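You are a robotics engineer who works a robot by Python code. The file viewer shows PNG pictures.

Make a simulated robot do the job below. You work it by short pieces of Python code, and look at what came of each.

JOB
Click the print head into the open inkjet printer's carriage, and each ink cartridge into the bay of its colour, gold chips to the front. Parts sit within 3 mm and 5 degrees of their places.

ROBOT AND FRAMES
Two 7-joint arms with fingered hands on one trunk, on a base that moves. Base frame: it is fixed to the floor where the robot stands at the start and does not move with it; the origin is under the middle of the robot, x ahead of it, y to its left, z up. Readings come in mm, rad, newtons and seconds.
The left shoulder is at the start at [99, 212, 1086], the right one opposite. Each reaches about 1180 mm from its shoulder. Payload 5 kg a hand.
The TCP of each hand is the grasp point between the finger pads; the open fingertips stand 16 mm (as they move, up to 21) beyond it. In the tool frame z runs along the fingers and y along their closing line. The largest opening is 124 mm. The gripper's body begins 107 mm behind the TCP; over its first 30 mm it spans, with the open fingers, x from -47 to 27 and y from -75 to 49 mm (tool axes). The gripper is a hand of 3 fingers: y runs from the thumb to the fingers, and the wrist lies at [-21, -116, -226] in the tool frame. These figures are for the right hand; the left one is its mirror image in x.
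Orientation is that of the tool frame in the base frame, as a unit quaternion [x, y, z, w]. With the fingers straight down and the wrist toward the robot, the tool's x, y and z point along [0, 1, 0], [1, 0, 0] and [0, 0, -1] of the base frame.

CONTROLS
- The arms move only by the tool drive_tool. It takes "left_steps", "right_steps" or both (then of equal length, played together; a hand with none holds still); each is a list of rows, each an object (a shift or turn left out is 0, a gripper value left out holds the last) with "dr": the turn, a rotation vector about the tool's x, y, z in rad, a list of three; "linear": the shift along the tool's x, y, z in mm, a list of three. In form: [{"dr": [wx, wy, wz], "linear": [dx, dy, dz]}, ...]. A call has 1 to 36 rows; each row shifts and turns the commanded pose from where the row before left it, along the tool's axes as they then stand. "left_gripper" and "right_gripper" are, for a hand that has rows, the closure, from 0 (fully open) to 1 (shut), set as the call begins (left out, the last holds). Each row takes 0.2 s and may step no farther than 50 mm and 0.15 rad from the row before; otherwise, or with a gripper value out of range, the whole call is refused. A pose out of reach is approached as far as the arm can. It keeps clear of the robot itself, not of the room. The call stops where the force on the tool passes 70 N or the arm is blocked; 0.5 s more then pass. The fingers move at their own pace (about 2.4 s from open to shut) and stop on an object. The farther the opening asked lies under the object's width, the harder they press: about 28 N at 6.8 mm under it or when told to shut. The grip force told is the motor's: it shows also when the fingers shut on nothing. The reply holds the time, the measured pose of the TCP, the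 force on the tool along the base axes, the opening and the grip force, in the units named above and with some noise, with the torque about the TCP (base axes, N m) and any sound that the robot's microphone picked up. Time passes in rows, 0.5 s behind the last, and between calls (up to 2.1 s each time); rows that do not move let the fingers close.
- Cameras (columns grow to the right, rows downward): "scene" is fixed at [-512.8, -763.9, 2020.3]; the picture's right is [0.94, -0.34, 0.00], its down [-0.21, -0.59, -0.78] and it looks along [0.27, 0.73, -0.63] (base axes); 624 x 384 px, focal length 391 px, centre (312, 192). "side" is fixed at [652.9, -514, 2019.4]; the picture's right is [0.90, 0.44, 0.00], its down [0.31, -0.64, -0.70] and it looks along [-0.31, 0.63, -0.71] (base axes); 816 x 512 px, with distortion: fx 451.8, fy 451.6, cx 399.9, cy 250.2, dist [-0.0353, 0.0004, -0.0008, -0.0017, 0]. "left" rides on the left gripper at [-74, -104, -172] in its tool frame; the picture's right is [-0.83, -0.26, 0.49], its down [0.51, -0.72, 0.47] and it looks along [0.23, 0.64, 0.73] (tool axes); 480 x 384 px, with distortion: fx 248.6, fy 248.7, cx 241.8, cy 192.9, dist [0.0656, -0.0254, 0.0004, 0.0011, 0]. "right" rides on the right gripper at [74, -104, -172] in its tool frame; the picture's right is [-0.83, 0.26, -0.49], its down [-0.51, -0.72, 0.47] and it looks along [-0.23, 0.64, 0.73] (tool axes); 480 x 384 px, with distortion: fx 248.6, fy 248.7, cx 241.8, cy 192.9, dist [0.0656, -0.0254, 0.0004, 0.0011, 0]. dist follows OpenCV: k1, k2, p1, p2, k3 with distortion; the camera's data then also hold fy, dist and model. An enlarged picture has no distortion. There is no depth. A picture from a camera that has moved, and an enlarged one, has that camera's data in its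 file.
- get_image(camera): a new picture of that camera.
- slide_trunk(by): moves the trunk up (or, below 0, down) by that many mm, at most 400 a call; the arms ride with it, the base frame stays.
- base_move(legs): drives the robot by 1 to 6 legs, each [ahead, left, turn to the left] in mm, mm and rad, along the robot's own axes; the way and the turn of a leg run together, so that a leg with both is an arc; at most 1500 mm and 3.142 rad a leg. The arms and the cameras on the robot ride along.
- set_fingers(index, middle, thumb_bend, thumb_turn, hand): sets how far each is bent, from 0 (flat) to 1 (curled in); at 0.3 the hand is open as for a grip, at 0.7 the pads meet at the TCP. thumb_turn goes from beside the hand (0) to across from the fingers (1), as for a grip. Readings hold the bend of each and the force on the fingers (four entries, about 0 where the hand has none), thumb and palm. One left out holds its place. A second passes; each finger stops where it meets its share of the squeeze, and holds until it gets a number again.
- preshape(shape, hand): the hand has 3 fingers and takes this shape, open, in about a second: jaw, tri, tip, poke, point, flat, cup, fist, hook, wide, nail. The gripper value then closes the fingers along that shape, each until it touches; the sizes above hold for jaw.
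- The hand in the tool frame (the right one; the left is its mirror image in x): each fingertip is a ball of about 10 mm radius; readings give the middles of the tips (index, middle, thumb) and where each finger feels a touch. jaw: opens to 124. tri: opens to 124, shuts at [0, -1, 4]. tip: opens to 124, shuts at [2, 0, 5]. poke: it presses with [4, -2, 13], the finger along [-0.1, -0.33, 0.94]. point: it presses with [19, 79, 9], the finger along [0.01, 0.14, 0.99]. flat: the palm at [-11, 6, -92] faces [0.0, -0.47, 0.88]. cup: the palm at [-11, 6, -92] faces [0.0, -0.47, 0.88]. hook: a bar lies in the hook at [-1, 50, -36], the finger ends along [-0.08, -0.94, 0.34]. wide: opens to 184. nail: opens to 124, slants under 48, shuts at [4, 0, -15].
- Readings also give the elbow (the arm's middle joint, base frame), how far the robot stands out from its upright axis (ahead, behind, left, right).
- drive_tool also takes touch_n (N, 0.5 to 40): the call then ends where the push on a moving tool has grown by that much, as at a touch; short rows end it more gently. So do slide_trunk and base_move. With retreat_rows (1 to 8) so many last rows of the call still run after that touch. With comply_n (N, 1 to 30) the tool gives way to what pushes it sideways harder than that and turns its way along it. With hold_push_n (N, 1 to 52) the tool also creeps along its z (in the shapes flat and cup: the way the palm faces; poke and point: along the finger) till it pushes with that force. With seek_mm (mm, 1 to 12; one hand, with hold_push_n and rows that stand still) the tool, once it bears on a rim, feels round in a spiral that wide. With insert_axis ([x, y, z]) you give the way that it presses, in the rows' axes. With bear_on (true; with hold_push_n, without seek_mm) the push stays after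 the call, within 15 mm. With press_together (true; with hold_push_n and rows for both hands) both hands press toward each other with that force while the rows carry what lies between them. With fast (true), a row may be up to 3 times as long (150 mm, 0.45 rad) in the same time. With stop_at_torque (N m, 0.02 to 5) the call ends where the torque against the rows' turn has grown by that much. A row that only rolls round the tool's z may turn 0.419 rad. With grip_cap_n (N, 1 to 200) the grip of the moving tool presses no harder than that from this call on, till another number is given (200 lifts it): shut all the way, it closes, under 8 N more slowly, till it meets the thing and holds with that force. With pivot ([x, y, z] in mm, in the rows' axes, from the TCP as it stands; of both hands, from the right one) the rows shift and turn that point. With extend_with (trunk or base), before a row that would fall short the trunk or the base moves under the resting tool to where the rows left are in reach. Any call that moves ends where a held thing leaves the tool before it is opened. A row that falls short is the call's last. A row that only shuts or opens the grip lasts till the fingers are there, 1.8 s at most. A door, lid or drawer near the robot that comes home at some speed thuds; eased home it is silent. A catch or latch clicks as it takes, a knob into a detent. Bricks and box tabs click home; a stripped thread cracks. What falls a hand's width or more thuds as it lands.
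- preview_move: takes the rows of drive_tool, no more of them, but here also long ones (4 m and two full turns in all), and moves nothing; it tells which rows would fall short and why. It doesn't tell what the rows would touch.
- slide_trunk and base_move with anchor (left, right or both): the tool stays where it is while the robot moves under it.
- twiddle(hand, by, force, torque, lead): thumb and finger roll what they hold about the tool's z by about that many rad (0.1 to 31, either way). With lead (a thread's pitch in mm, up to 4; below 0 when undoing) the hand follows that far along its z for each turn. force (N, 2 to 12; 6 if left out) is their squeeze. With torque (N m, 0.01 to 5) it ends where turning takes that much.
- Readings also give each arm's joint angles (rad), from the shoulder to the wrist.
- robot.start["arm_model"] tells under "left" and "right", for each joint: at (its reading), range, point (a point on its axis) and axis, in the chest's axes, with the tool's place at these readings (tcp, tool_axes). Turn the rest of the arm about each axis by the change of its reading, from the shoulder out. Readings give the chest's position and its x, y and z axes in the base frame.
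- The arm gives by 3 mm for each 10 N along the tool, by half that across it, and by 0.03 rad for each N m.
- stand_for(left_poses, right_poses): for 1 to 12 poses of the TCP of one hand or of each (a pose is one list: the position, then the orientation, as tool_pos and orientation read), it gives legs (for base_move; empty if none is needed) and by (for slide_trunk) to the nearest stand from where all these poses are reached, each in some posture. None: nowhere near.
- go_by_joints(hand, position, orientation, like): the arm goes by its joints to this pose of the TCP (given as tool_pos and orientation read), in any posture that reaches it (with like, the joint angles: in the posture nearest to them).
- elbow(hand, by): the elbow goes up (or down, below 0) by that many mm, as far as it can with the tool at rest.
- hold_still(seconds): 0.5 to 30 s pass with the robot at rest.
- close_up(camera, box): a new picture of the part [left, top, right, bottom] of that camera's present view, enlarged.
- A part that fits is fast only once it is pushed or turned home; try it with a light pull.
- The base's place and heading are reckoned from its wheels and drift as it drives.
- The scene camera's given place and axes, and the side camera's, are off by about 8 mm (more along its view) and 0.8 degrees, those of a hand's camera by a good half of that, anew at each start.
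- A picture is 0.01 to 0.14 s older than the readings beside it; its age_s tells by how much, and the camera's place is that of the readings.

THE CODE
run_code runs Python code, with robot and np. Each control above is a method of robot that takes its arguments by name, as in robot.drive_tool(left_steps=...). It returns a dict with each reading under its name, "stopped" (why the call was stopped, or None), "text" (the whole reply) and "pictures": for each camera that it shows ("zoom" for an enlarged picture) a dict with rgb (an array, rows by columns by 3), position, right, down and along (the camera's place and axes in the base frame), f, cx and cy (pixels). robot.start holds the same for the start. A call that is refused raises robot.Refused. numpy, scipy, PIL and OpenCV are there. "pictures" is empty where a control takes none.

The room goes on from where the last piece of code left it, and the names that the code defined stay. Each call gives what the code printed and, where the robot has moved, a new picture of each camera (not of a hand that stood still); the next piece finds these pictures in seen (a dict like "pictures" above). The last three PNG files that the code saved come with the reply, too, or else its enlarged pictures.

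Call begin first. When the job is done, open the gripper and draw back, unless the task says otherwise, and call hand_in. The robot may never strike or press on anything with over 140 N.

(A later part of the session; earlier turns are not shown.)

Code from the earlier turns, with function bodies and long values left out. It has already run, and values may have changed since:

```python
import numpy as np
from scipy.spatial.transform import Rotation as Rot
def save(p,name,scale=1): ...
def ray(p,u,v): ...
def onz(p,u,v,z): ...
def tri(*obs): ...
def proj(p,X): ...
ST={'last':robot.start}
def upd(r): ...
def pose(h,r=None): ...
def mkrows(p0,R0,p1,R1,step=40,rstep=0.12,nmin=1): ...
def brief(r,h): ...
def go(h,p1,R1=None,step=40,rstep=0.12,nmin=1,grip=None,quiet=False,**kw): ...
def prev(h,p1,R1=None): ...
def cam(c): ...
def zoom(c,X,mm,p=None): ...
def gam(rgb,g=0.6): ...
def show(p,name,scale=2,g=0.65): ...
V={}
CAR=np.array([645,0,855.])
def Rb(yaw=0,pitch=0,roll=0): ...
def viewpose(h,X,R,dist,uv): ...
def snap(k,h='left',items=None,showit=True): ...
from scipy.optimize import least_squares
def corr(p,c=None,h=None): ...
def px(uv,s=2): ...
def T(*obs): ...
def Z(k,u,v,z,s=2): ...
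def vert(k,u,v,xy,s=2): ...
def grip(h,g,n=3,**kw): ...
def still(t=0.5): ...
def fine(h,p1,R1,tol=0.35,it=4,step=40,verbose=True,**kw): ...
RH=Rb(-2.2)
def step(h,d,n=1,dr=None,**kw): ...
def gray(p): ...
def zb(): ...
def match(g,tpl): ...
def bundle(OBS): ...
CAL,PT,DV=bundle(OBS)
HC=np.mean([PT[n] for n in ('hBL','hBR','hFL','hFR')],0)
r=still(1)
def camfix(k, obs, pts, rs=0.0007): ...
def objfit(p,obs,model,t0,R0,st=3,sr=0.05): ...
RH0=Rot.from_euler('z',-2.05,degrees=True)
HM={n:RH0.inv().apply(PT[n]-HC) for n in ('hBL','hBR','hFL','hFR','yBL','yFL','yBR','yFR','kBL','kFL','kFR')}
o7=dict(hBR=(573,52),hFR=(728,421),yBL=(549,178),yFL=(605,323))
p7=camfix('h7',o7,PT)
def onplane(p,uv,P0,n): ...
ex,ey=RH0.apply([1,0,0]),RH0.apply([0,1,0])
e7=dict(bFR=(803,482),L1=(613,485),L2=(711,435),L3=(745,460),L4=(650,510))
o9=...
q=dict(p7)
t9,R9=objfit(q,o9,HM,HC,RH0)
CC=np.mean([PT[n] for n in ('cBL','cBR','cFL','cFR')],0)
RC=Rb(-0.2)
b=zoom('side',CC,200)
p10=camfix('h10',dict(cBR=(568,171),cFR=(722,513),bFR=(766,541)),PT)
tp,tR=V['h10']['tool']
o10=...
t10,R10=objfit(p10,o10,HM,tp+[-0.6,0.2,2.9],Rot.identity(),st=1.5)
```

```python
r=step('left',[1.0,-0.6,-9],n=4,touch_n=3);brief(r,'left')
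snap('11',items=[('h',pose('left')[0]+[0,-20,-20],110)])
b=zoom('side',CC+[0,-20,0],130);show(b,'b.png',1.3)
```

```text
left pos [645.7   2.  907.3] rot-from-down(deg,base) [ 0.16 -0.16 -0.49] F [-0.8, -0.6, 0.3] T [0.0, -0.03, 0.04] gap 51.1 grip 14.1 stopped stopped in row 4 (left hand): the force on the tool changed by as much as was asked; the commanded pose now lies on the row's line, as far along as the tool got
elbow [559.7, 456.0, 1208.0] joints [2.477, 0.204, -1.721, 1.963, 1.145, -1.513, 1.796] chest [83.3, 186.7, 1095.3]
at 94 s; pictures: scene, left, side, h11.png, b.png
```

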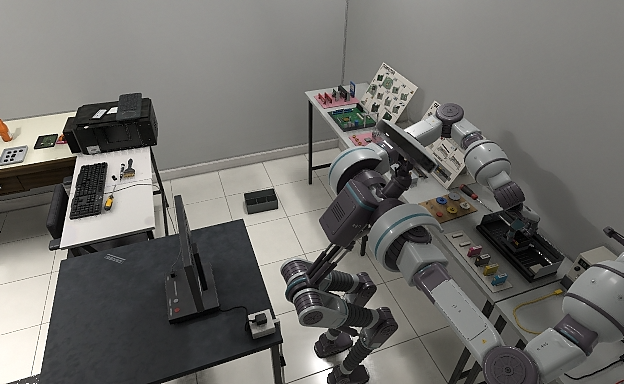

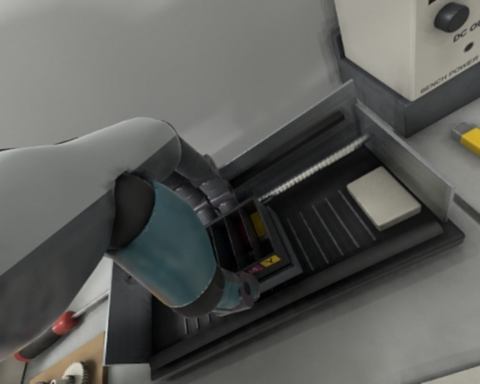

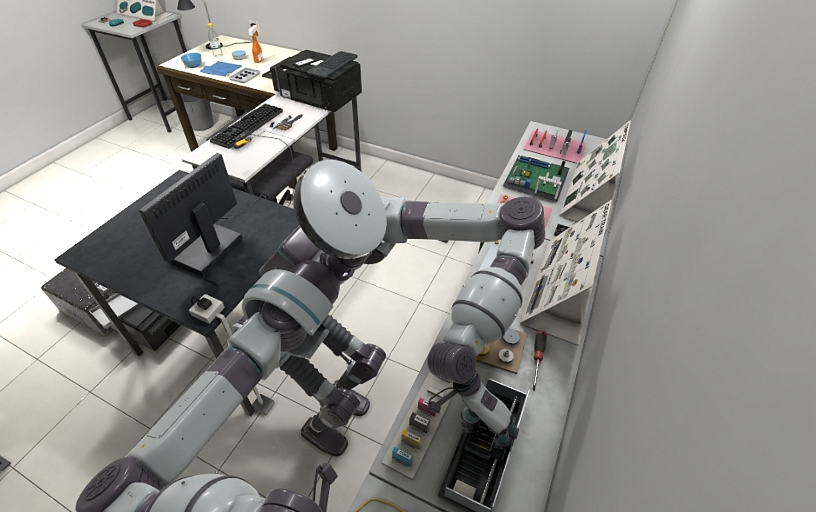

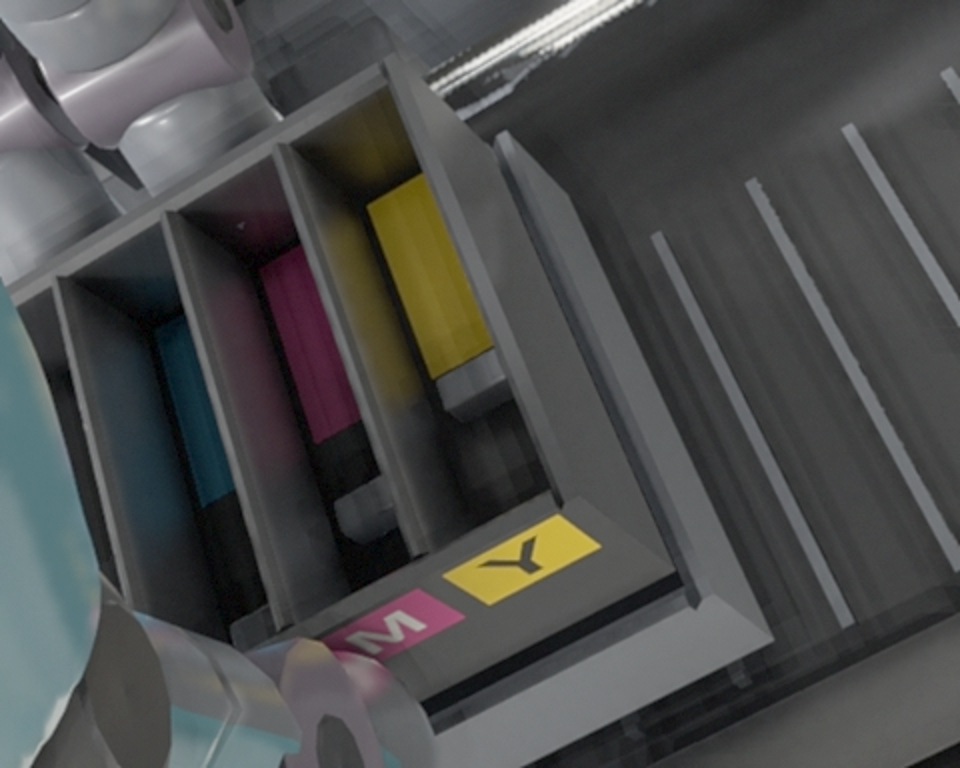

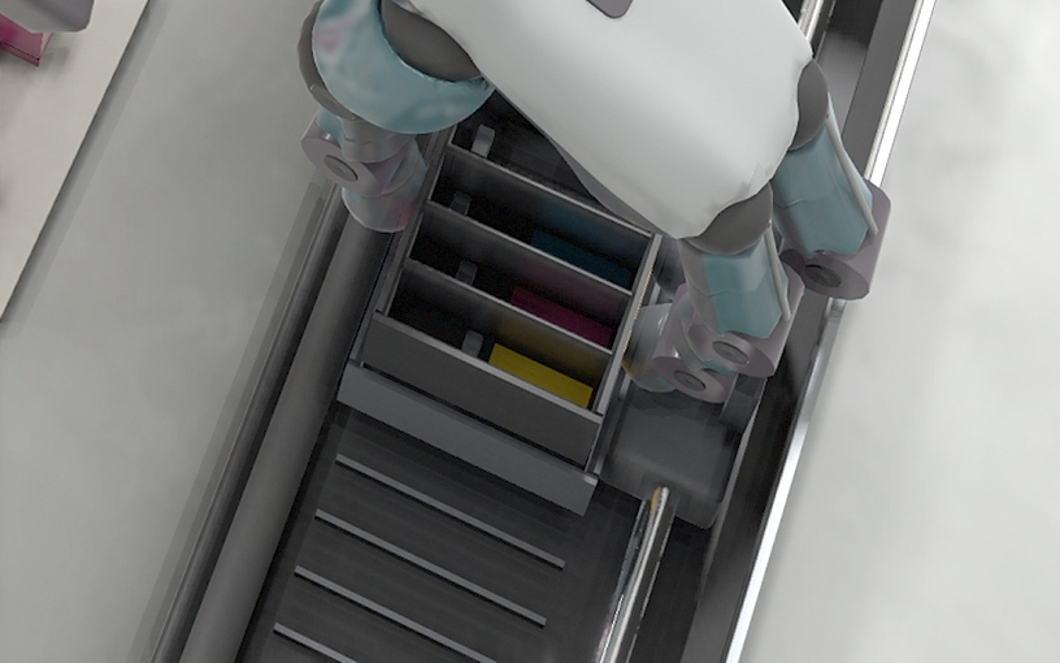

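```python
p11=camfix('h11',dict(cBR=(507,130),cFR=(716,594),bFR=(773,640)),PT)
tp,tR=V['h11']['tool']
o11=dict(hBR=(393,53),hFR=(578,497),bFR=(675,571),yBL=(366,206),yFL=(434,379),L1=(443,574),L2=(559,515),L3=(602,546),L4=(490,605),bBR=(493,147))
t11,R11=objfit(p11,o11,HM,tp+[-0.6,0.2,2.9],Rot.identity(),st=1.5)
print('offset',t11-CC)
r=still(1.5);print(r['text'])
print('tab top',vert('c5',171,83,PT['tab']),vert('c5',328,80,[699.3,-10]),Z('c5',328,80,881.9))
b=zoom('scene',CC+[15,0,10],130);show(b,'b.png',1.6,0.55)
```

```text
h11 camfix [-0.23 -1.17 -0.6 ] [ 0.01 -0.   -0.01] res 0.9
obj [643.2    0.82 911.08] rot [-0.31 -0.   -0.31] res 1.8 sd [0.22 0.12 0.43] [0.22 0.18 0.11]
offset [-0.88710937 -1.42408701 29.60301152]
clock: 95.2
left_tool_pos: [644.0, 1.6, 908.3]
left_orientation: [0.71, 0.705, 0.002, 0.0]
left_ft_force: [0.1, -0.2, 0.1]
left_mean force: [-0.32, 0.58, 0.41]
left_wrist_torque: [0.0, -0.04, 0.02]
left_finger_gap: 51.0
left_grip_force: 14.2
left_shape: jaw
left_bend: [0.54, 0.53, 0.54, 1.0]
left_finger forces: [9.2, 5.5, 0.1, 0.0, 13.7, 0.0]
left_fingertips: [[-8.0, 34.7, 4.5], [15.9, 34.7, 5.0], [-0.2, -38.0, 3.0]]
left_touch: [[-9.1, 28.1, 5.0], [16.1, 28.6, 5.0], [-0.5, -30.0, 3.4]]
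left_joint angles: [2.477, 0.204, -1.721, 1.965, 1.145, -1.513, 1.796]
left_elbow: [559.7, 456.0, 1208.0]
right_tool_pos: [567.3, -420.8, 1128.6]
right_orientation: [0.708, 0.706, 0.0, 0.001]
right_ft_force: [-0.1, 0.3, -0.5]
right_mean force: [0.0, -0.15, 0.0]
right_wrist_torque: [-0.01, -0.01, 0.0]
right_finger_gap: 123.7
right_grip_force: 0.0
right_shape: jaw
right_bend: [0.3, 0.3, 0.3, 0.97]
right_finger forces: [0.1, 0.0, 0.0, 0.0, 0.0, 0.1]
right_fingertips: [[9.2, 70.2, 4.0], [-15.8, 72.0, 4.3], [-0.2, -72.1, 2.4]]
right_joint angles: [1.991, 1.655, -0.766, 1.857, -1.525, 1.504, -2.913]
right_elbow: [86.2, -503.6, 1114.0]
trunk travel left (down, up): [-273.0, 291.0]
robot x, y, heading: [-1.4, 183.9, -0.001]
stands out: [726.0, 298.0, 348.0, 763.0]
chest position: [83.3, 186.7, 1095.3]
chest axes: [[0.8062, -0.004, -0.5916], [0.005, 1.0, -0.0001], [0.5916, -0.0029, 0.8062]]
tab top [699.3  13.7 901.3] [699.2  -9.4 881.1] [698.4  -9.5 881.9]
at 95 s; pictures: scene, side, b.png
```

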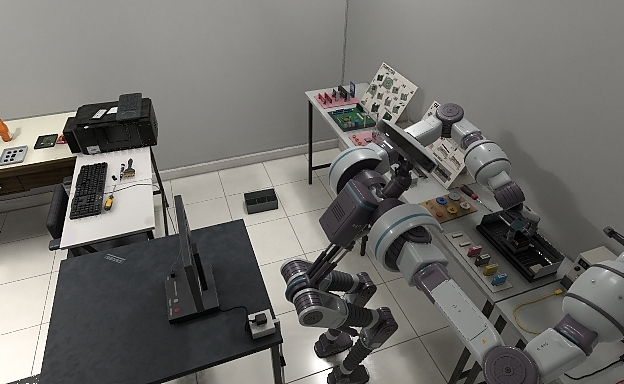

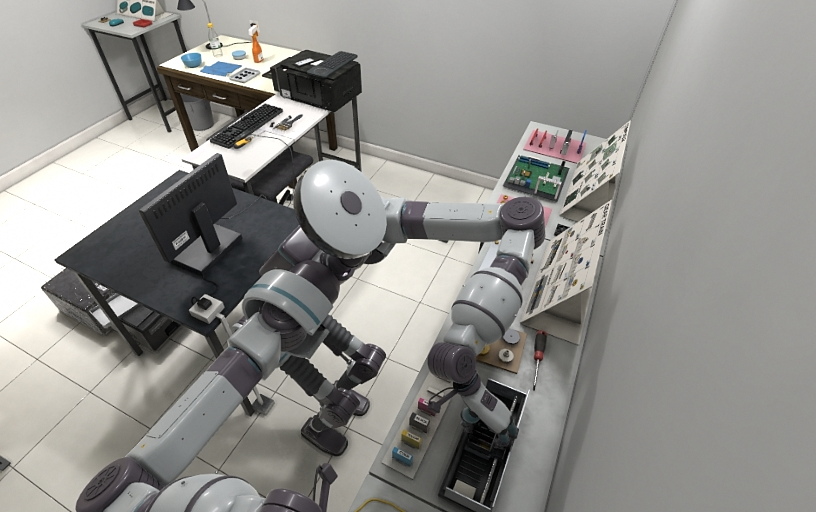

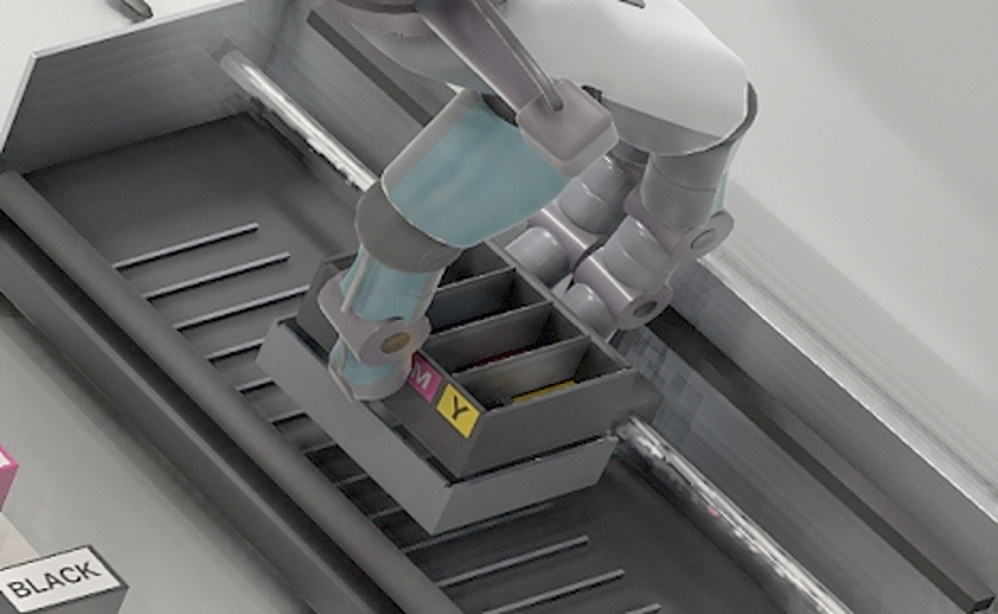

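```python
V['s11']=robot.close_up(camera='side',box=[462,418,526,458])['pictures']['zoom'];V['e11']=b
show(V['s11'],'a.png',1.5,0.55)
```

```text
at 95 s; pictures: a.png
```

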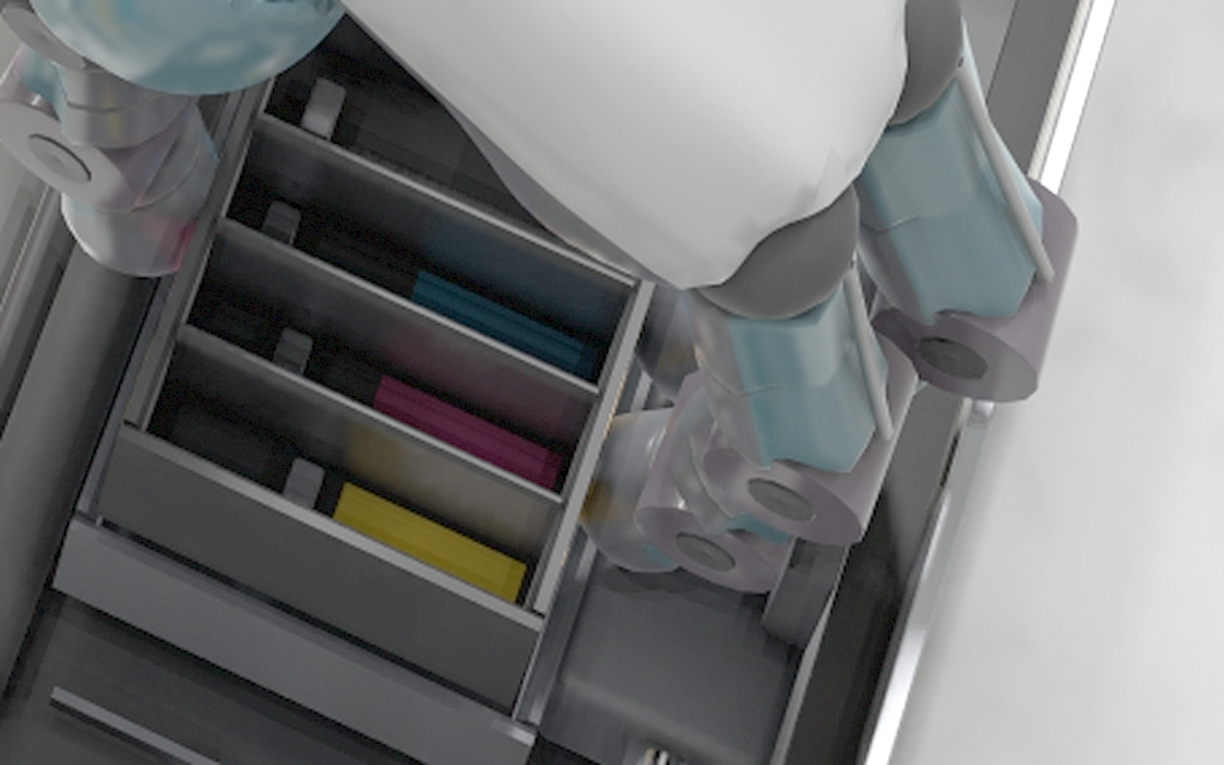

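```python
def extfix(p,obs,pts,s):
    def res(x):
        q=corr(p,x)
        return np.r_[np.concatenate([(proj(q,pts[n])-px(uv,s))/0.7 for n,uv in obs.items()]),x[:3]/10,x[3:]/0.012]
    so=least_squares(res,np.zeros(6),x_scale=[1,1,1,.001,.001,.001]);print('extfix',so.x[:3].round(1),np.degrees(so.x[3:]).round(2),'res',np.abs(so.fun[:-6]*0.7).max().round(1))
    return corr(p,so.x),so.x
ps,xs=extfix(V['s11'],dict(cFR=(72,516),bFR=(52,586),cBR=(536,734)),PT,1.5)
pe,xe=extfix(V['e11'],dict(cFR=(447,492),bFR=(436,536),cBR=(617,438),cFL=(277,321),bFL=(256,361)),PT,1.6)
os_=dict(hFR=(122,426),hBR=(543,622),bFR=(97,514),bBR=(513,713),kn=(705,550));oe=dict(hFR=(482,416),hBR=(637,370),bFR=(462,479),bBR=(611,432),kn=(645,310))
for n in os_:
    obs=[(ps,*px(os_[n],1.5)),(pe,*px(oe[n],1.6))]+([(p11,*px(o11[n]))] if n in o11 else [])
    X,e=tri(*obs);print(n,X,e,(X-HM[n]-CC).round(1) if n in HM else '')
```

```text
extfix [-4.7 33.8 -2.3] [1.81 0.75 0.12] res 3.1
extfix [  2.9 -12.7  -4.2] [ 0.01 -0.1   0.2 ] res 3.1
hFR [614.9 -34.2 909.8] [0.8, 0.9, 0.1] [-0.4 -0.6 28.2]
hBR [672.5 -35.4 910.7] [0.9, 0.5, 0.6] [-0.3 -2.  29.2]
bFR [615.  -35.4 884.2] [0.5, 0.6, 0.9] [-0.3 -2.1 28.6]
bBR [672.9 -36.2 884.3] [0.9, 0.3, 0.8] [-0.7 -2.6 28.9]
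kn [688.5 -20.2 916.5] [1.0, 1.0]
at 95 s; pictures: none, as the robot has not moved
```

```python
def sounds(r):
    return [l for l in r['text'].split('\n') if any(w in l.lower() for w in ('sound','click','thud','heard','crack','micro'))]
def mf(h,t=0.8):
    r=still(t);return np.array(r.get(h+'_mean force',r[h+'_ft_force'])),r
def nudge(h,d,n=1,touch=6,**kw):
    r=step(h,d,n=n,touch_n=touch,**kw);s=sounds(r);st=r['stopped'];f,r=mf(h)
    print(np.round(d,1),'pos',r[h+'_tool_pos'],'F',f,'T',r[h+'_wrist_torque'],'ff',r[h+'_finger forces'],'gap',r[h+'_finger_gap'],s+sounds(r),(st or '')[:50])
    return f,st
F0,_=mf('left',2);print(F0)
nudge('left',[0.2,1.2,0])
for i in range(5):
    f,st=nudge('left',[0,0,-1.5])
    if st or np.linalg.norm(f-F0)>2.5:break
snap('12',items=[('h',pose('left')[0]+[0,-20,-20],110)])
b=zoom('side',CC+[0,-20,0],130);show(b,'b.png',1.3)
```

```text
[-0.21  0.48  0.44]
[0.2 1.2 0. ] pos [644.5, 2.2, 908.4] F [-0.1   0.05 -0.14] T [-0.01, -0.01, -0.02] ff [9.1, 5.0, 0.1, 0.0, 13.6, 0.0] gap 51.0 [] 
[ 0.   0.  -1.5] pos [646.1, 1.2, 907.7] F [-1.38  0.56  1.46] T [0.02, -0.12, 0.05] ff [8.9, 7.4, 0.0, 0.1, 13.8, 0.0] gap 51.0 [] 
[ 0.   0.  -1.5] pos [645.9, 1.6, 906.4] F [-2.41  1.41  4.81] T [0.07, -0.28, 0.06] ff [8.6, 11.4, 0.0, 0.0, 14.0, 0.0] gap 51.2 [] 
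elbow [558.7, 460.7, 1208.9] joints [2.477, 0.204, -1.724, 1.965, 1.134, -1.515, 1.799] chest [83.0, 186.1, 1095.3]
at 102 s; pictures: scene, side, h12.png, b.png
```

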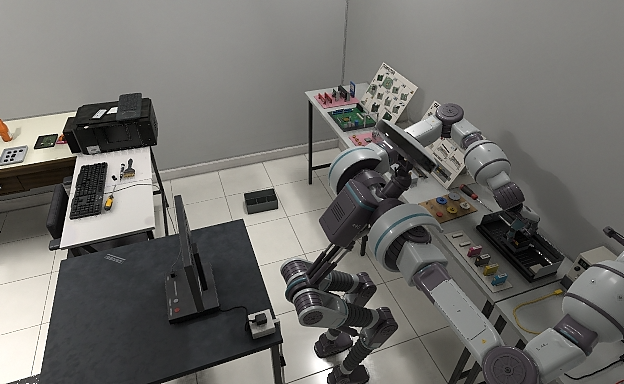

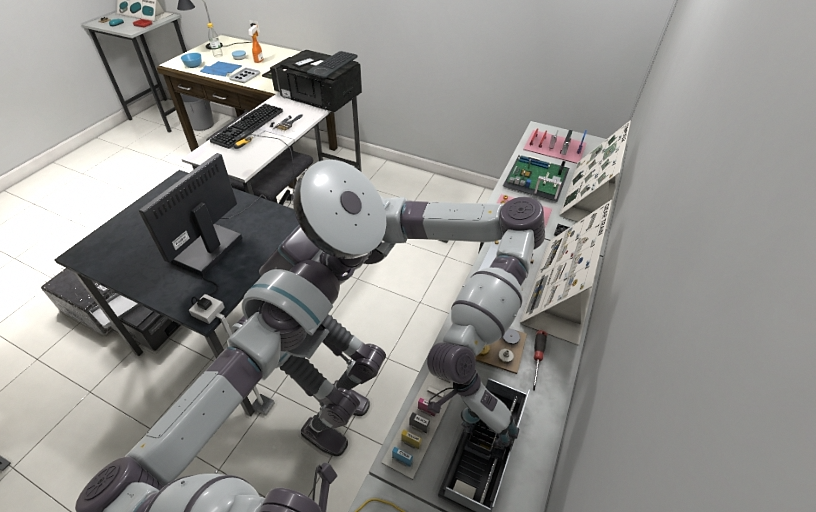

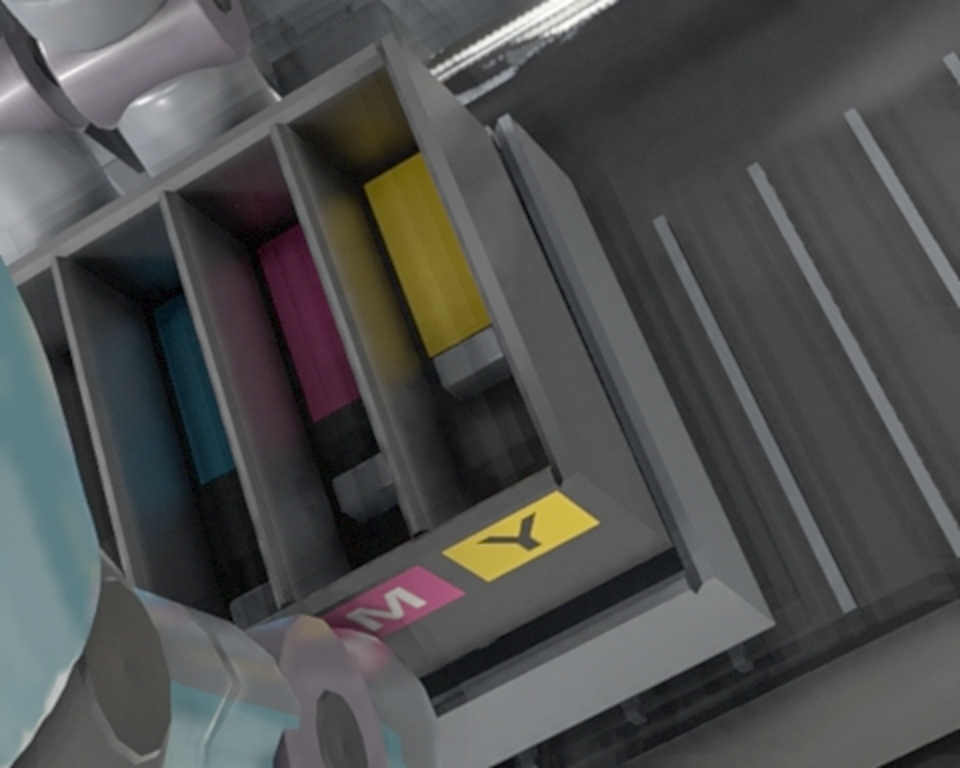

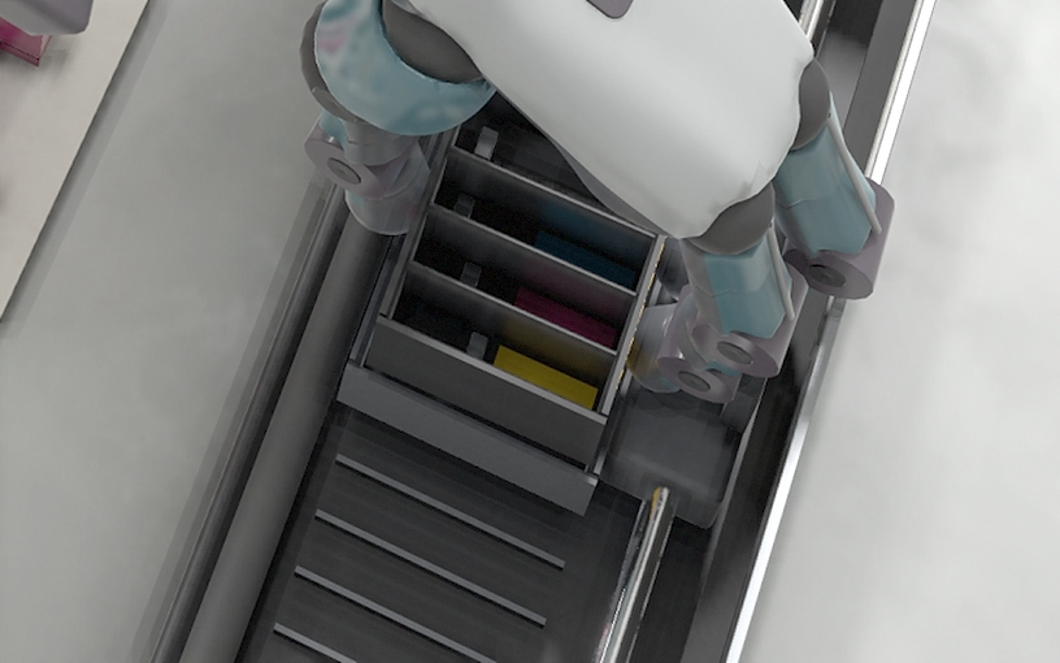

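```python
r=step('left',[-0.5,0,35],n=5);brief(r,'left')
go('left',[484.8,119.2,942],RH,step=20)
go('left',[484.8,119.2,880],RH,step=12)
r=still();brief(r,'left')
go('left',[484.8,119.2,864],RH,step=5,touch_n=3)
snap('13',items=[('h',[484,120,850],130)])
```

```text
left pos [644.7   0.3 940.2] rot-from-down(deg,base) [-0.08 -0.08 -0.32] F [0.2, -0.1, 0.4] T [0.0, -0.01, -0.01] gap 51.2 grip 14.2 stopped None
left pos [484.4 119.8 940.5] rot-from-down(deg,base) [ 0.08 -0.08 -1.78] F [-0.1, 0.3, -1.2] T [0.02, -0.01, 0.01] gap 51.2 grip 13.8 stopped None
left pos [486.4 119.3 881.2] rot-from-down(deg,base) [ 0.16  0.16 -2.43] F [-0.6, 0.2, -0.9] T [-0.02, 0.0, -0.04] gap 51.2 grip 14.6 stopped None
left pos [486.2 119.1 880.8] rot-from-down(deg,base) [ 0.16  0.16 -2.43] F [0.5, 0.9, -0.6] T [0.0, -0.01, -0.01] gap 51.2 grip 13.9 stopped None
left pos [485.  120.3 865.3] rot-from-down(deg,base) [ 0.    0.16 -2.43] F [-1.0, -0.5, 0.6] T [0.0, 0.0, -0.04] gap 51.2 grip 13.8 stopped None
elbow [542.9, 536.7, 1193.8] joints [2.459, 0.375, -1.759, 2.48, 1.08, -1.641, 2.086] chest [82.9, 185.1, 1095.9]
at 110 s; pictures: scene, left, side, h13.png
```

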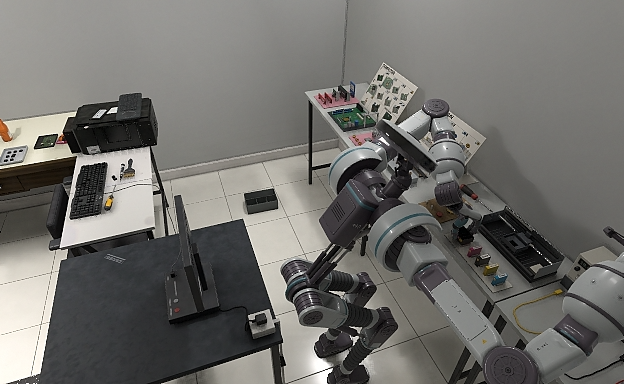

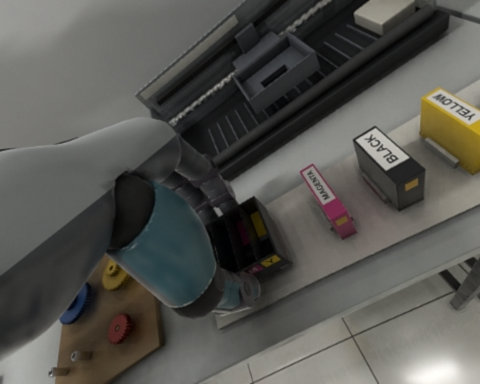

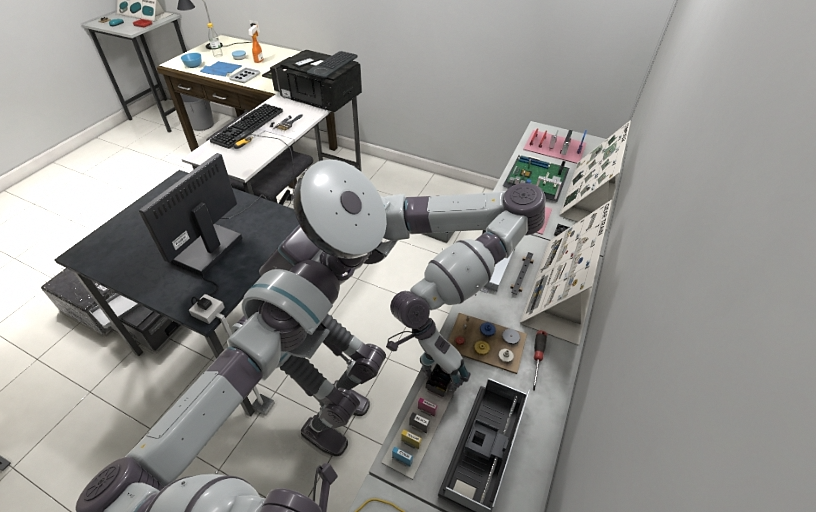

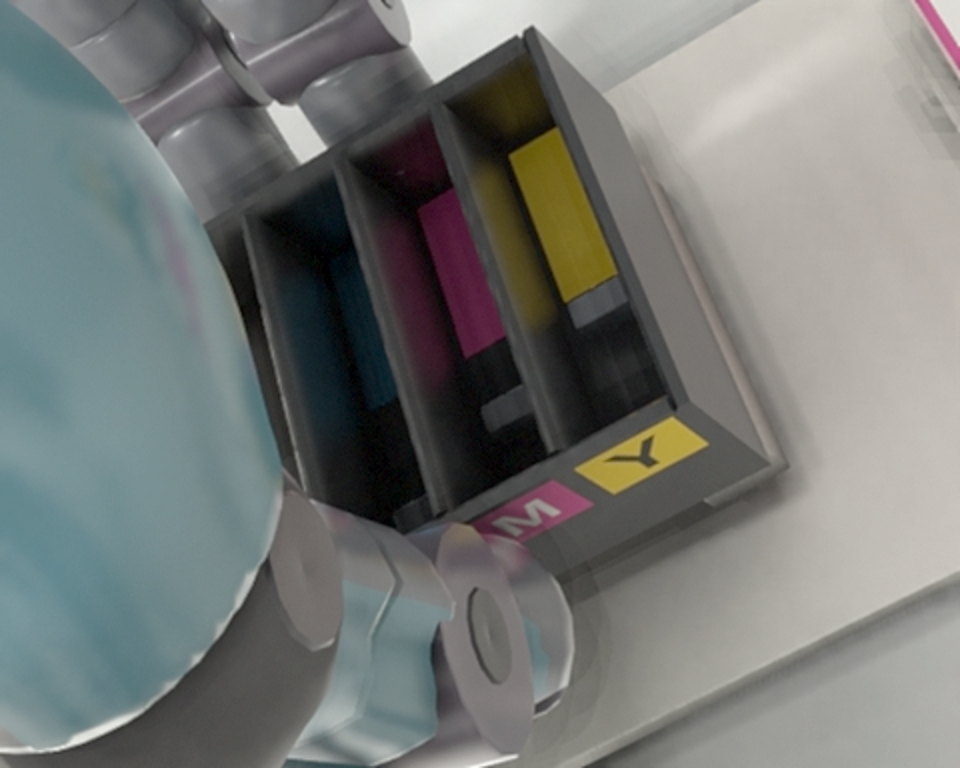

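```python
r=step('left',[0,0,-10],n=10,touch_n=2.5);brief(r,'left');print(mf('left')[0])
r=grip('left',0.35,5);brief(r,'left')
go('left',pose('left')[0]+[0,0,100],RH,step=15)
go('left',[540,190,985],Rb(-20))
snap('14',items=[('h',[484,120,850],150),('c',CAR,170)])
print('--left -92');prev('left',[485,119,930],Rb(-92));prev('left',[644,2,900],Rb(-90))
print('board',tri((cam('side'),608,203),(cam('scene'),488,139)))
```

```text
left pos [484.7 119.3 858.2] rot-from-down(deg,base) [ 0.16  0.   -2.43] F [0.4, 0.0, -0.3] T [0.0, -0.03, 0.01] gap 51.1 grip 14.2 stopped stopped in row 9 (left hand): the force on the tool changed by as much as was asked; the commanded pose now lies on the row's line, as far along as the tool got
[-0.17  0.11  0.29]
left pos [484.8 119.3 858.1] rot-from-down(deg,base) [ 0.16  0.16 -2.43] F [0.1, -0.7, -0.7] T [-0.01, 0.0, 0.01] gap 78.5 grip 0.1 stopped None
left pos [484.  119.2 958.4] rot-from-down(deg,base) [ 0.    0.16 -2.43] F [0.1, 1.4, 0.2] T [-0.01, 0.03, 0.01] gap 78.5 grip 0.1 stopped None
left pos [539.  193.4 986.1] rot-from-down(deg,base) [  0.16  -0.65 -19.79] F [-0.1, -0.3, 0.0] T [0.01, 0.01, 0.01] gap 78.5 grip 0.1 stopped None
elbow [454.9, 694.4, 1212.6] joints [2.545, 0.749, -1.552, 2.438, 1.276, -1.417, 1.412] chest [83.9, 184.9, 1095.7]
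--left -92
every row is in reach
left fingertips at the last pose, as now bent (base frame): [[476.0, 67.0, 924.0], [500.0, 66.0, 924.0], [489.0, 168.0, 926.0]]
every row is in reach
left fingertips at the last pose, as now bent (base frame): [[636.0, -50.0, 894.0], [660.0, -50.0, 893.0], [646.0, 51.0, 895.0]]
board (array([ 732.8,  433.7, 1214.4]), [114.0, 114.0])
at 119 s; pictures: scene, left, side, h14.png, c14.png
```

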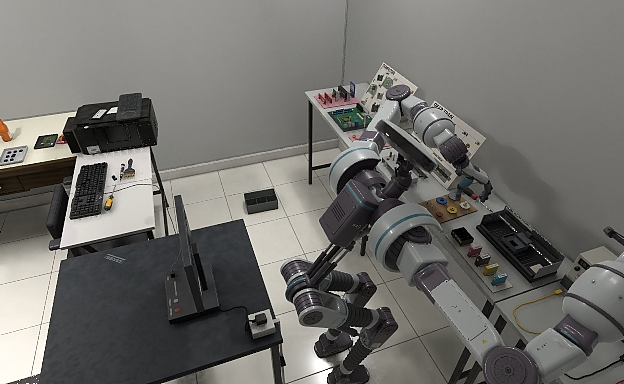

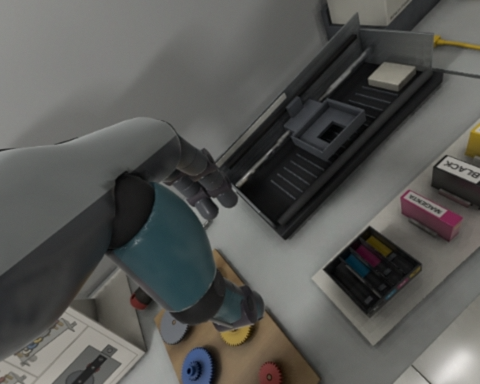

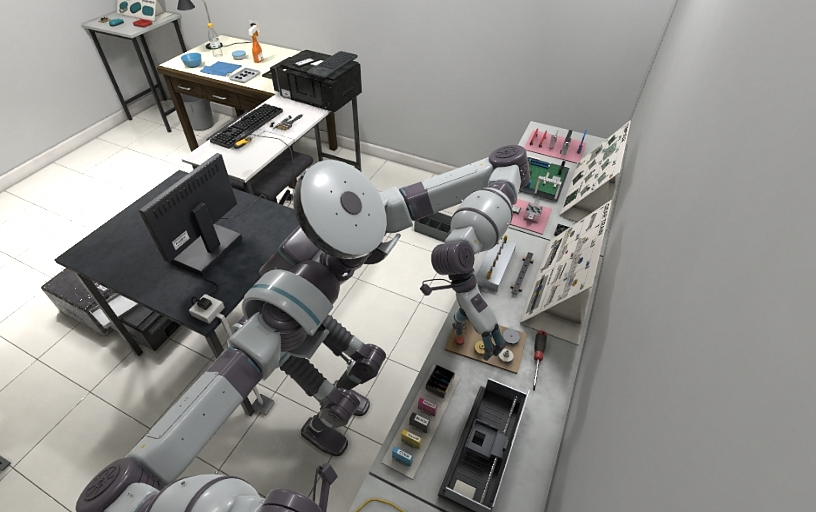

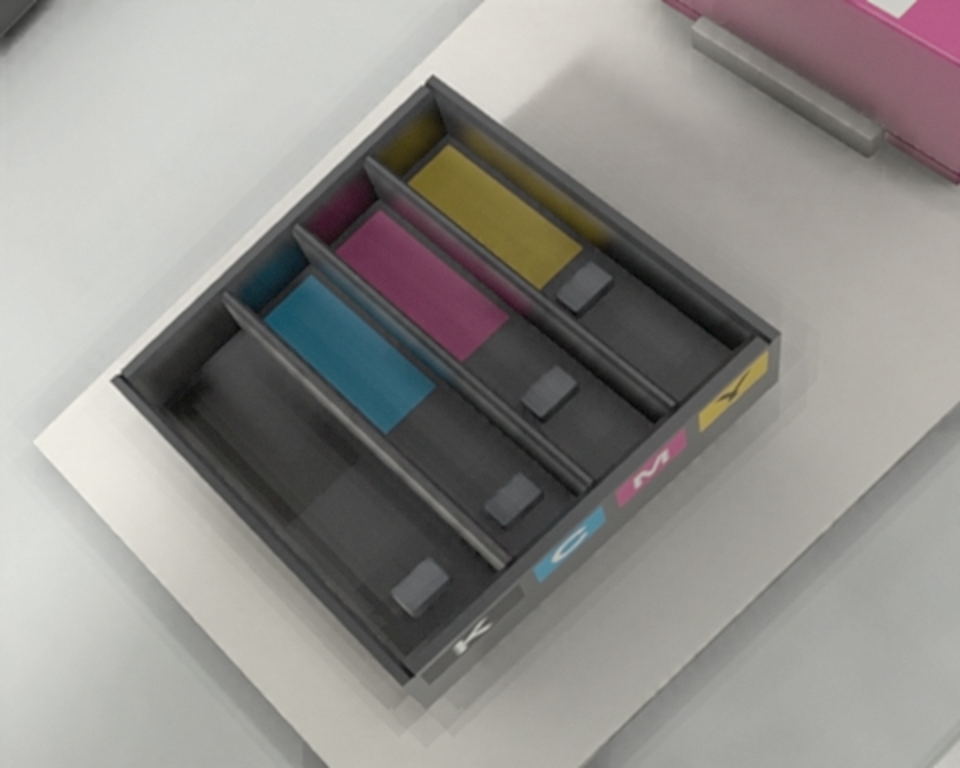

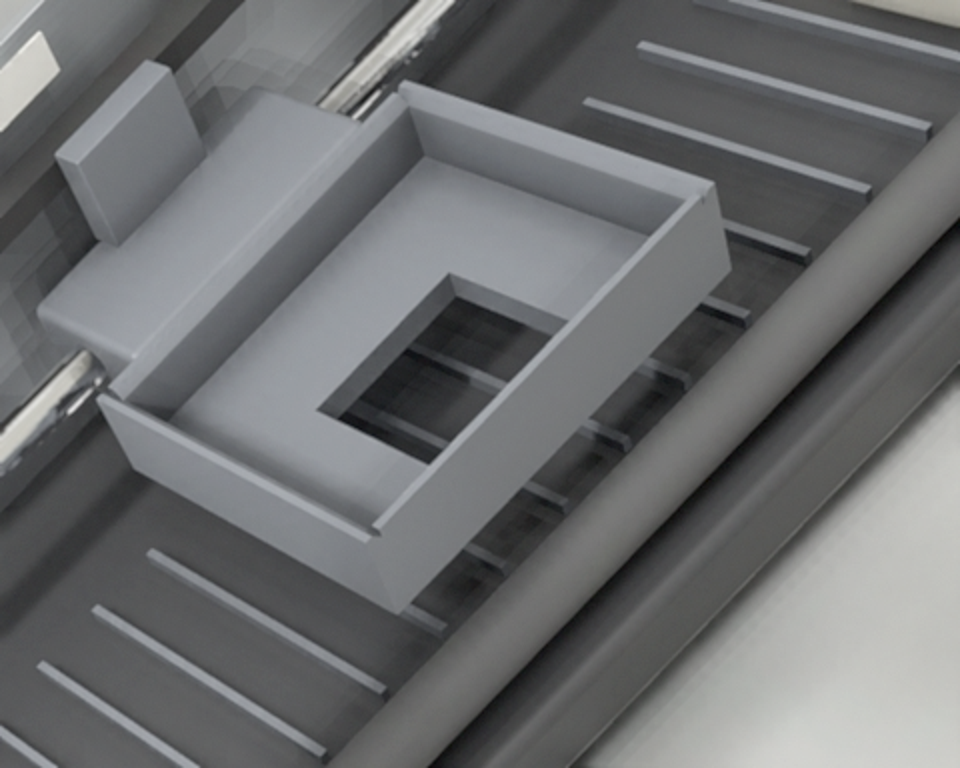

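```python
oc14=dict(cBL=(98,397),cBR=(404,82),cFR=(714,184),cFL=(367,543),iBR=(426,155),oBL=(317,410),oBR=(450,273),bFL=(399,614),bFR=(731,268),tab=(117,247))
p14c=camfix('c14',oc14,PT)
p14=dict(p14c);p14.update({k:V['h14'][k] for k in ('f','cx','cy')})
print('tray',proj(p14,PT['tBL'])*2,(33,441))
o14=dict(hBL=(110,380),hBR=(433,74),hFR=(781,335),hFL=(405,687),yBL=(408,182),yBR=(448,145),yFR=(582,248),yFL=(540,289),kBL=(264,319),kFL=(386,433),kFR=(435,385))
t14,R14=objfit(p14,o14,HM,HC,RH0)
go('left',[560,340,1080],Rb(-30))
R88=Rb(87.6)
prev('right',[500,-100,1050],R88)
```

```text
c14 camfix [ 0.83 -1.13 -0.9 ] [0.02 0.02 0.02] res 0.8
tray [ 33.02348634 441.82408205] (33, 441)
obj [484.47 120.36 861.02] rot [-0.59 -0.62 -2.84] res 3.6 sd [0.12 0.1  0.51] [0.34 0.3  0.1 ]
left pos [ 562.   341.9 1077. ] rot-from-down(deg,base) [ -0.33   0.33 -30.41] F [0.2, 1.0, -1.3] T [-0.02, 0.01, 0.03] gap 78.6 grip 0.0 stopped None
right hand would fall short: row 2, 3, 4, 5, 6, 7, 8, 9, 10, 11, 12, 13 (row 2: joint 7 at its end (1 is at the shoulder); short by 16.0 mm and 0.07 rad; another posture of the arm reaches the last pose; with extend_with the robot looks for a place from which the rows are in reach)
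right fingertips at the last pose, as now bent (base frame): [[496.0, -28.0, 1046.0], [521.0, -28.0, 1045.0], [498.0, -171.0, 1048.0]]
at 121 s; pictures: scene, left, side
```

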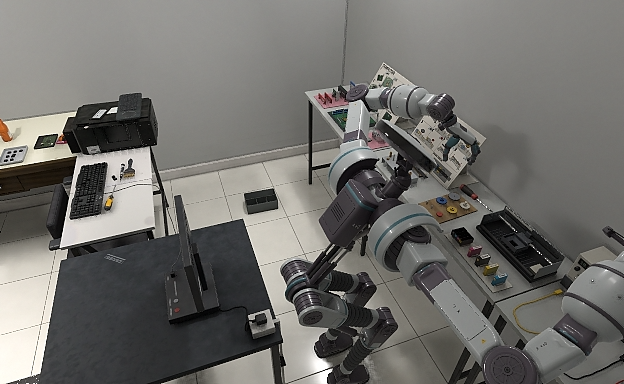

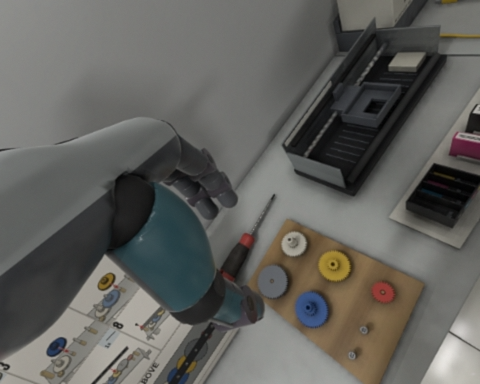

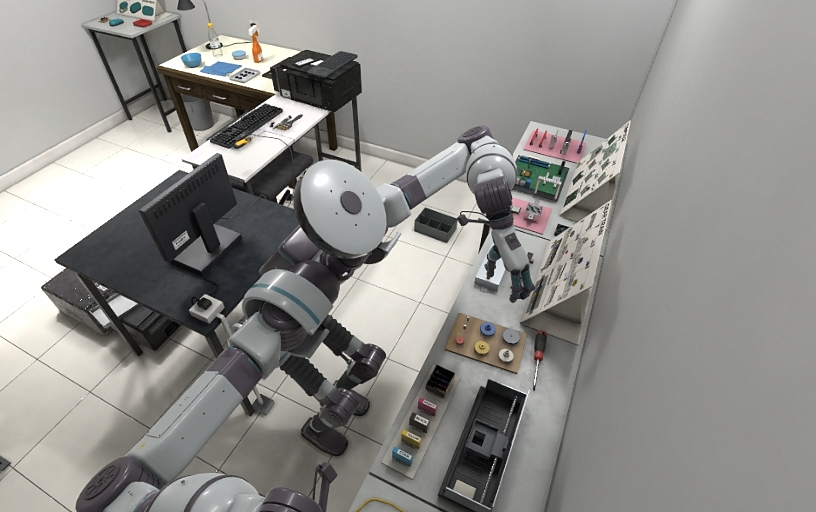

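```python
RY=Rb(-92.6)
go('left',[520,200,1010],Rb(-60))
go('left',[482.6,121.5,940],RY,step=25)
go('left',[482.6,121.5,890],RY,step=12)
snap('15',items=[('h',[484,100,850],150)])
b=zoom('scene',[484,90,860],170);show(b,'b.png',1.6,0.55)
print(ST['last']['left_fingertips'])
```

```text
left pos [ 521.7  195.8 1013.1] rot-from-down(deg,base) [  0.     0.   -59.73] F [-0.7, 0.7, -0.2] T [-0.02, 0.02, -0.01] gap 78.6 grip 0.1 stopped None
left pos [482.2 122.4 937.3] rot-from-down(deg,base) [  0.27  -0.09 -92.29] F [-0.5, -0.4, 0.5] T [-0.03, -0.02, 0.01] gap 78.6 grip 0.0 stopped None
left pos [480.8 120.2 890.6] rot-from-down(deg,base) [  0.18   0.36 -92.75] F [-0.3, -0.2, -0.9] T [0.0, -0.01, 0.01] gap 78.6 grip 0.1 stopped None
elbow [491.7, 677.8, 1102.7] joints [2.238, 0.702, -1.534, 2.302, 1.642, -0.955, -0.014] chest [81.8, 186.4, 1098.9]
[[-8.5, 49.6, 4.4], [16.2, 49.8, 5.0], [0.1, -50.9, 3.0]]
at 127 s; pictures: scene, left, side, h15.png, b.png
```

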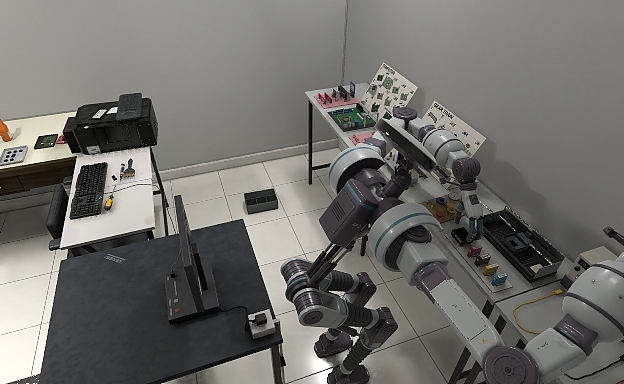

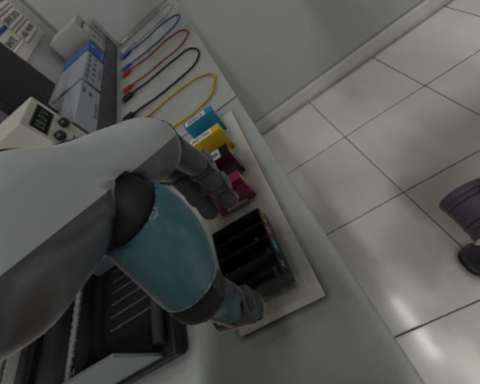

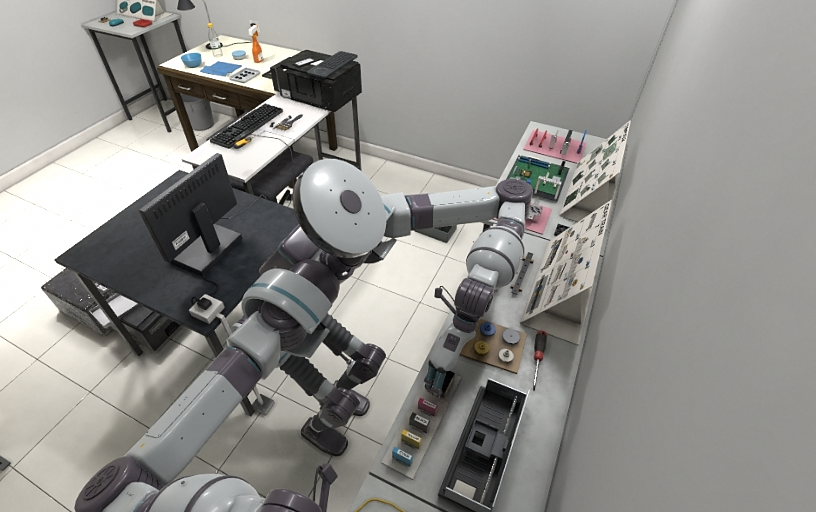

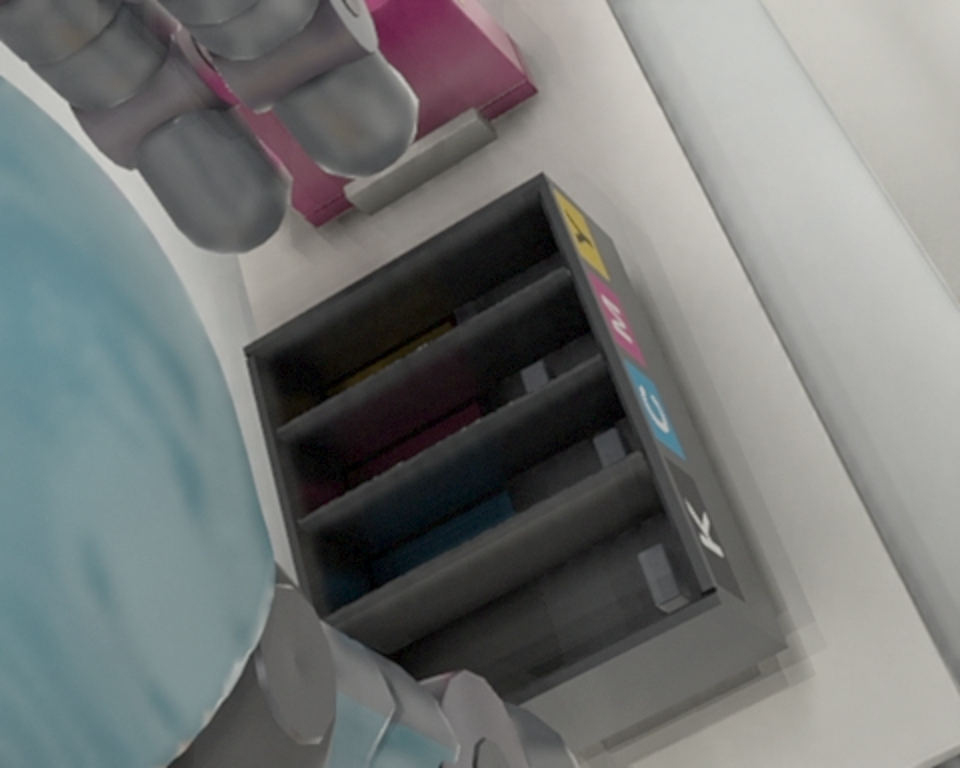

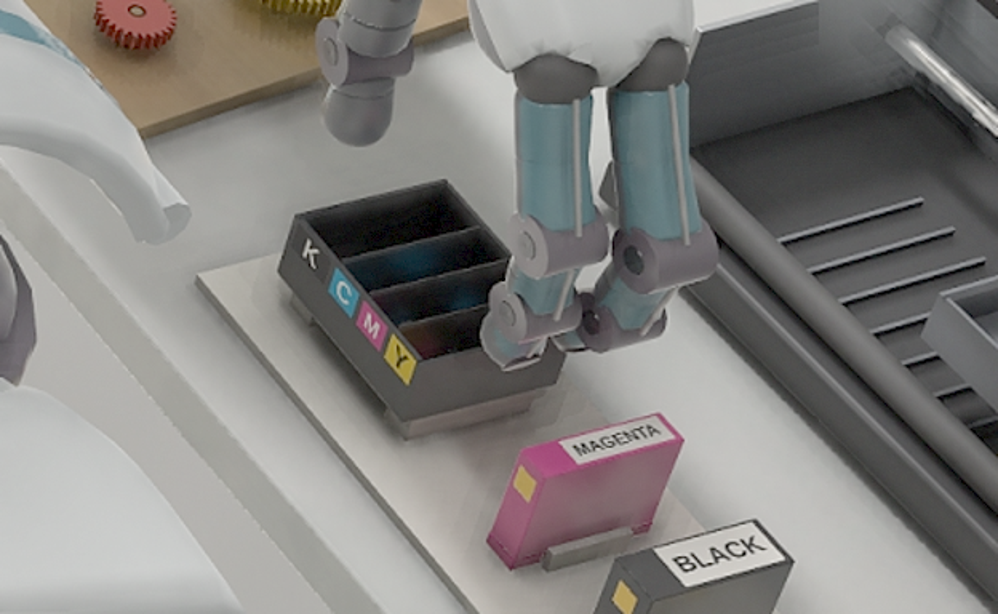

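```python
V['e15']=b
for n,uv in dict(hBR=(245,349),hFR=(543,172),hFL=(720,604)).items():
    print(n,Z('h15',*uv,861),(t14+R14.apply(HM[n])).round(1))
W={n:t14+R14.apply(HM[n]) for n in HM}
MG=dict(mBL=Z('m5',142,275,865.7),mBR=Z('m5',209,245,865.7),mFR=Z('m5',343,594,865.7),mFL=Z('m5',262,624,865.7));print(MG)
pe,xe=extfix(b,dict(hBL=(446,180),hFL=(296,214),mBL=(662,412),mBR=(684,441),mFL=(523,448),mFR=(541,478)),{**W,**MG},1.6)
def onpl(p,uv,s,P0,n):
    o,d=ray(p,*px(uv,s));return (o+d*((np.array(P0)-o)@n)/(d@np.array(n))).round(1)
tp=pose('left')[0]
print('mid knuckle',onpl(pe,(591,320),1.6,[484,0,0],[1,0,0])-tp,'2nd',onpl(pe,(636,256),1.6,[484,0,0],[1,0,0])-tp)
print('idx knuckle',onpl(pe,(507,318),1.6,[459,0,0],[1,0,0])-tp,'2nd',onpl(pe,(528,246),1.6,[459,0,0],[1,0,0])-tp)
```

```text
hBR [510.3  81.9 861. ] [511.3  83.3 861.7]
hFR [453.4  84.2 861. ] [454.   86.  861.2]
hFL [457.1 155.5 861. ] [457.6 157.4 860.5]
{'mBL': array([506.4,  39.4, 865.7]), 'mBR': array([506.1,  27.2, 865.7]), 'mFR': array([454.7,  28.8, 865.7]), 'mFL': array([455.2,  41.5, 865.7])}
extfix [-0.3  5.7 13.2] [ 0.42  0.22 -0.11] res 2.3
mid knuckle [  3.  -63.3   7.4] 2nd [  3.  -70.6  41.8]
idx knuckle [-22.  -54.5   8.4] 2nd [-22.  -52.9  38.1]
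at 127 s; pictures: none, as the robot has not moved
```

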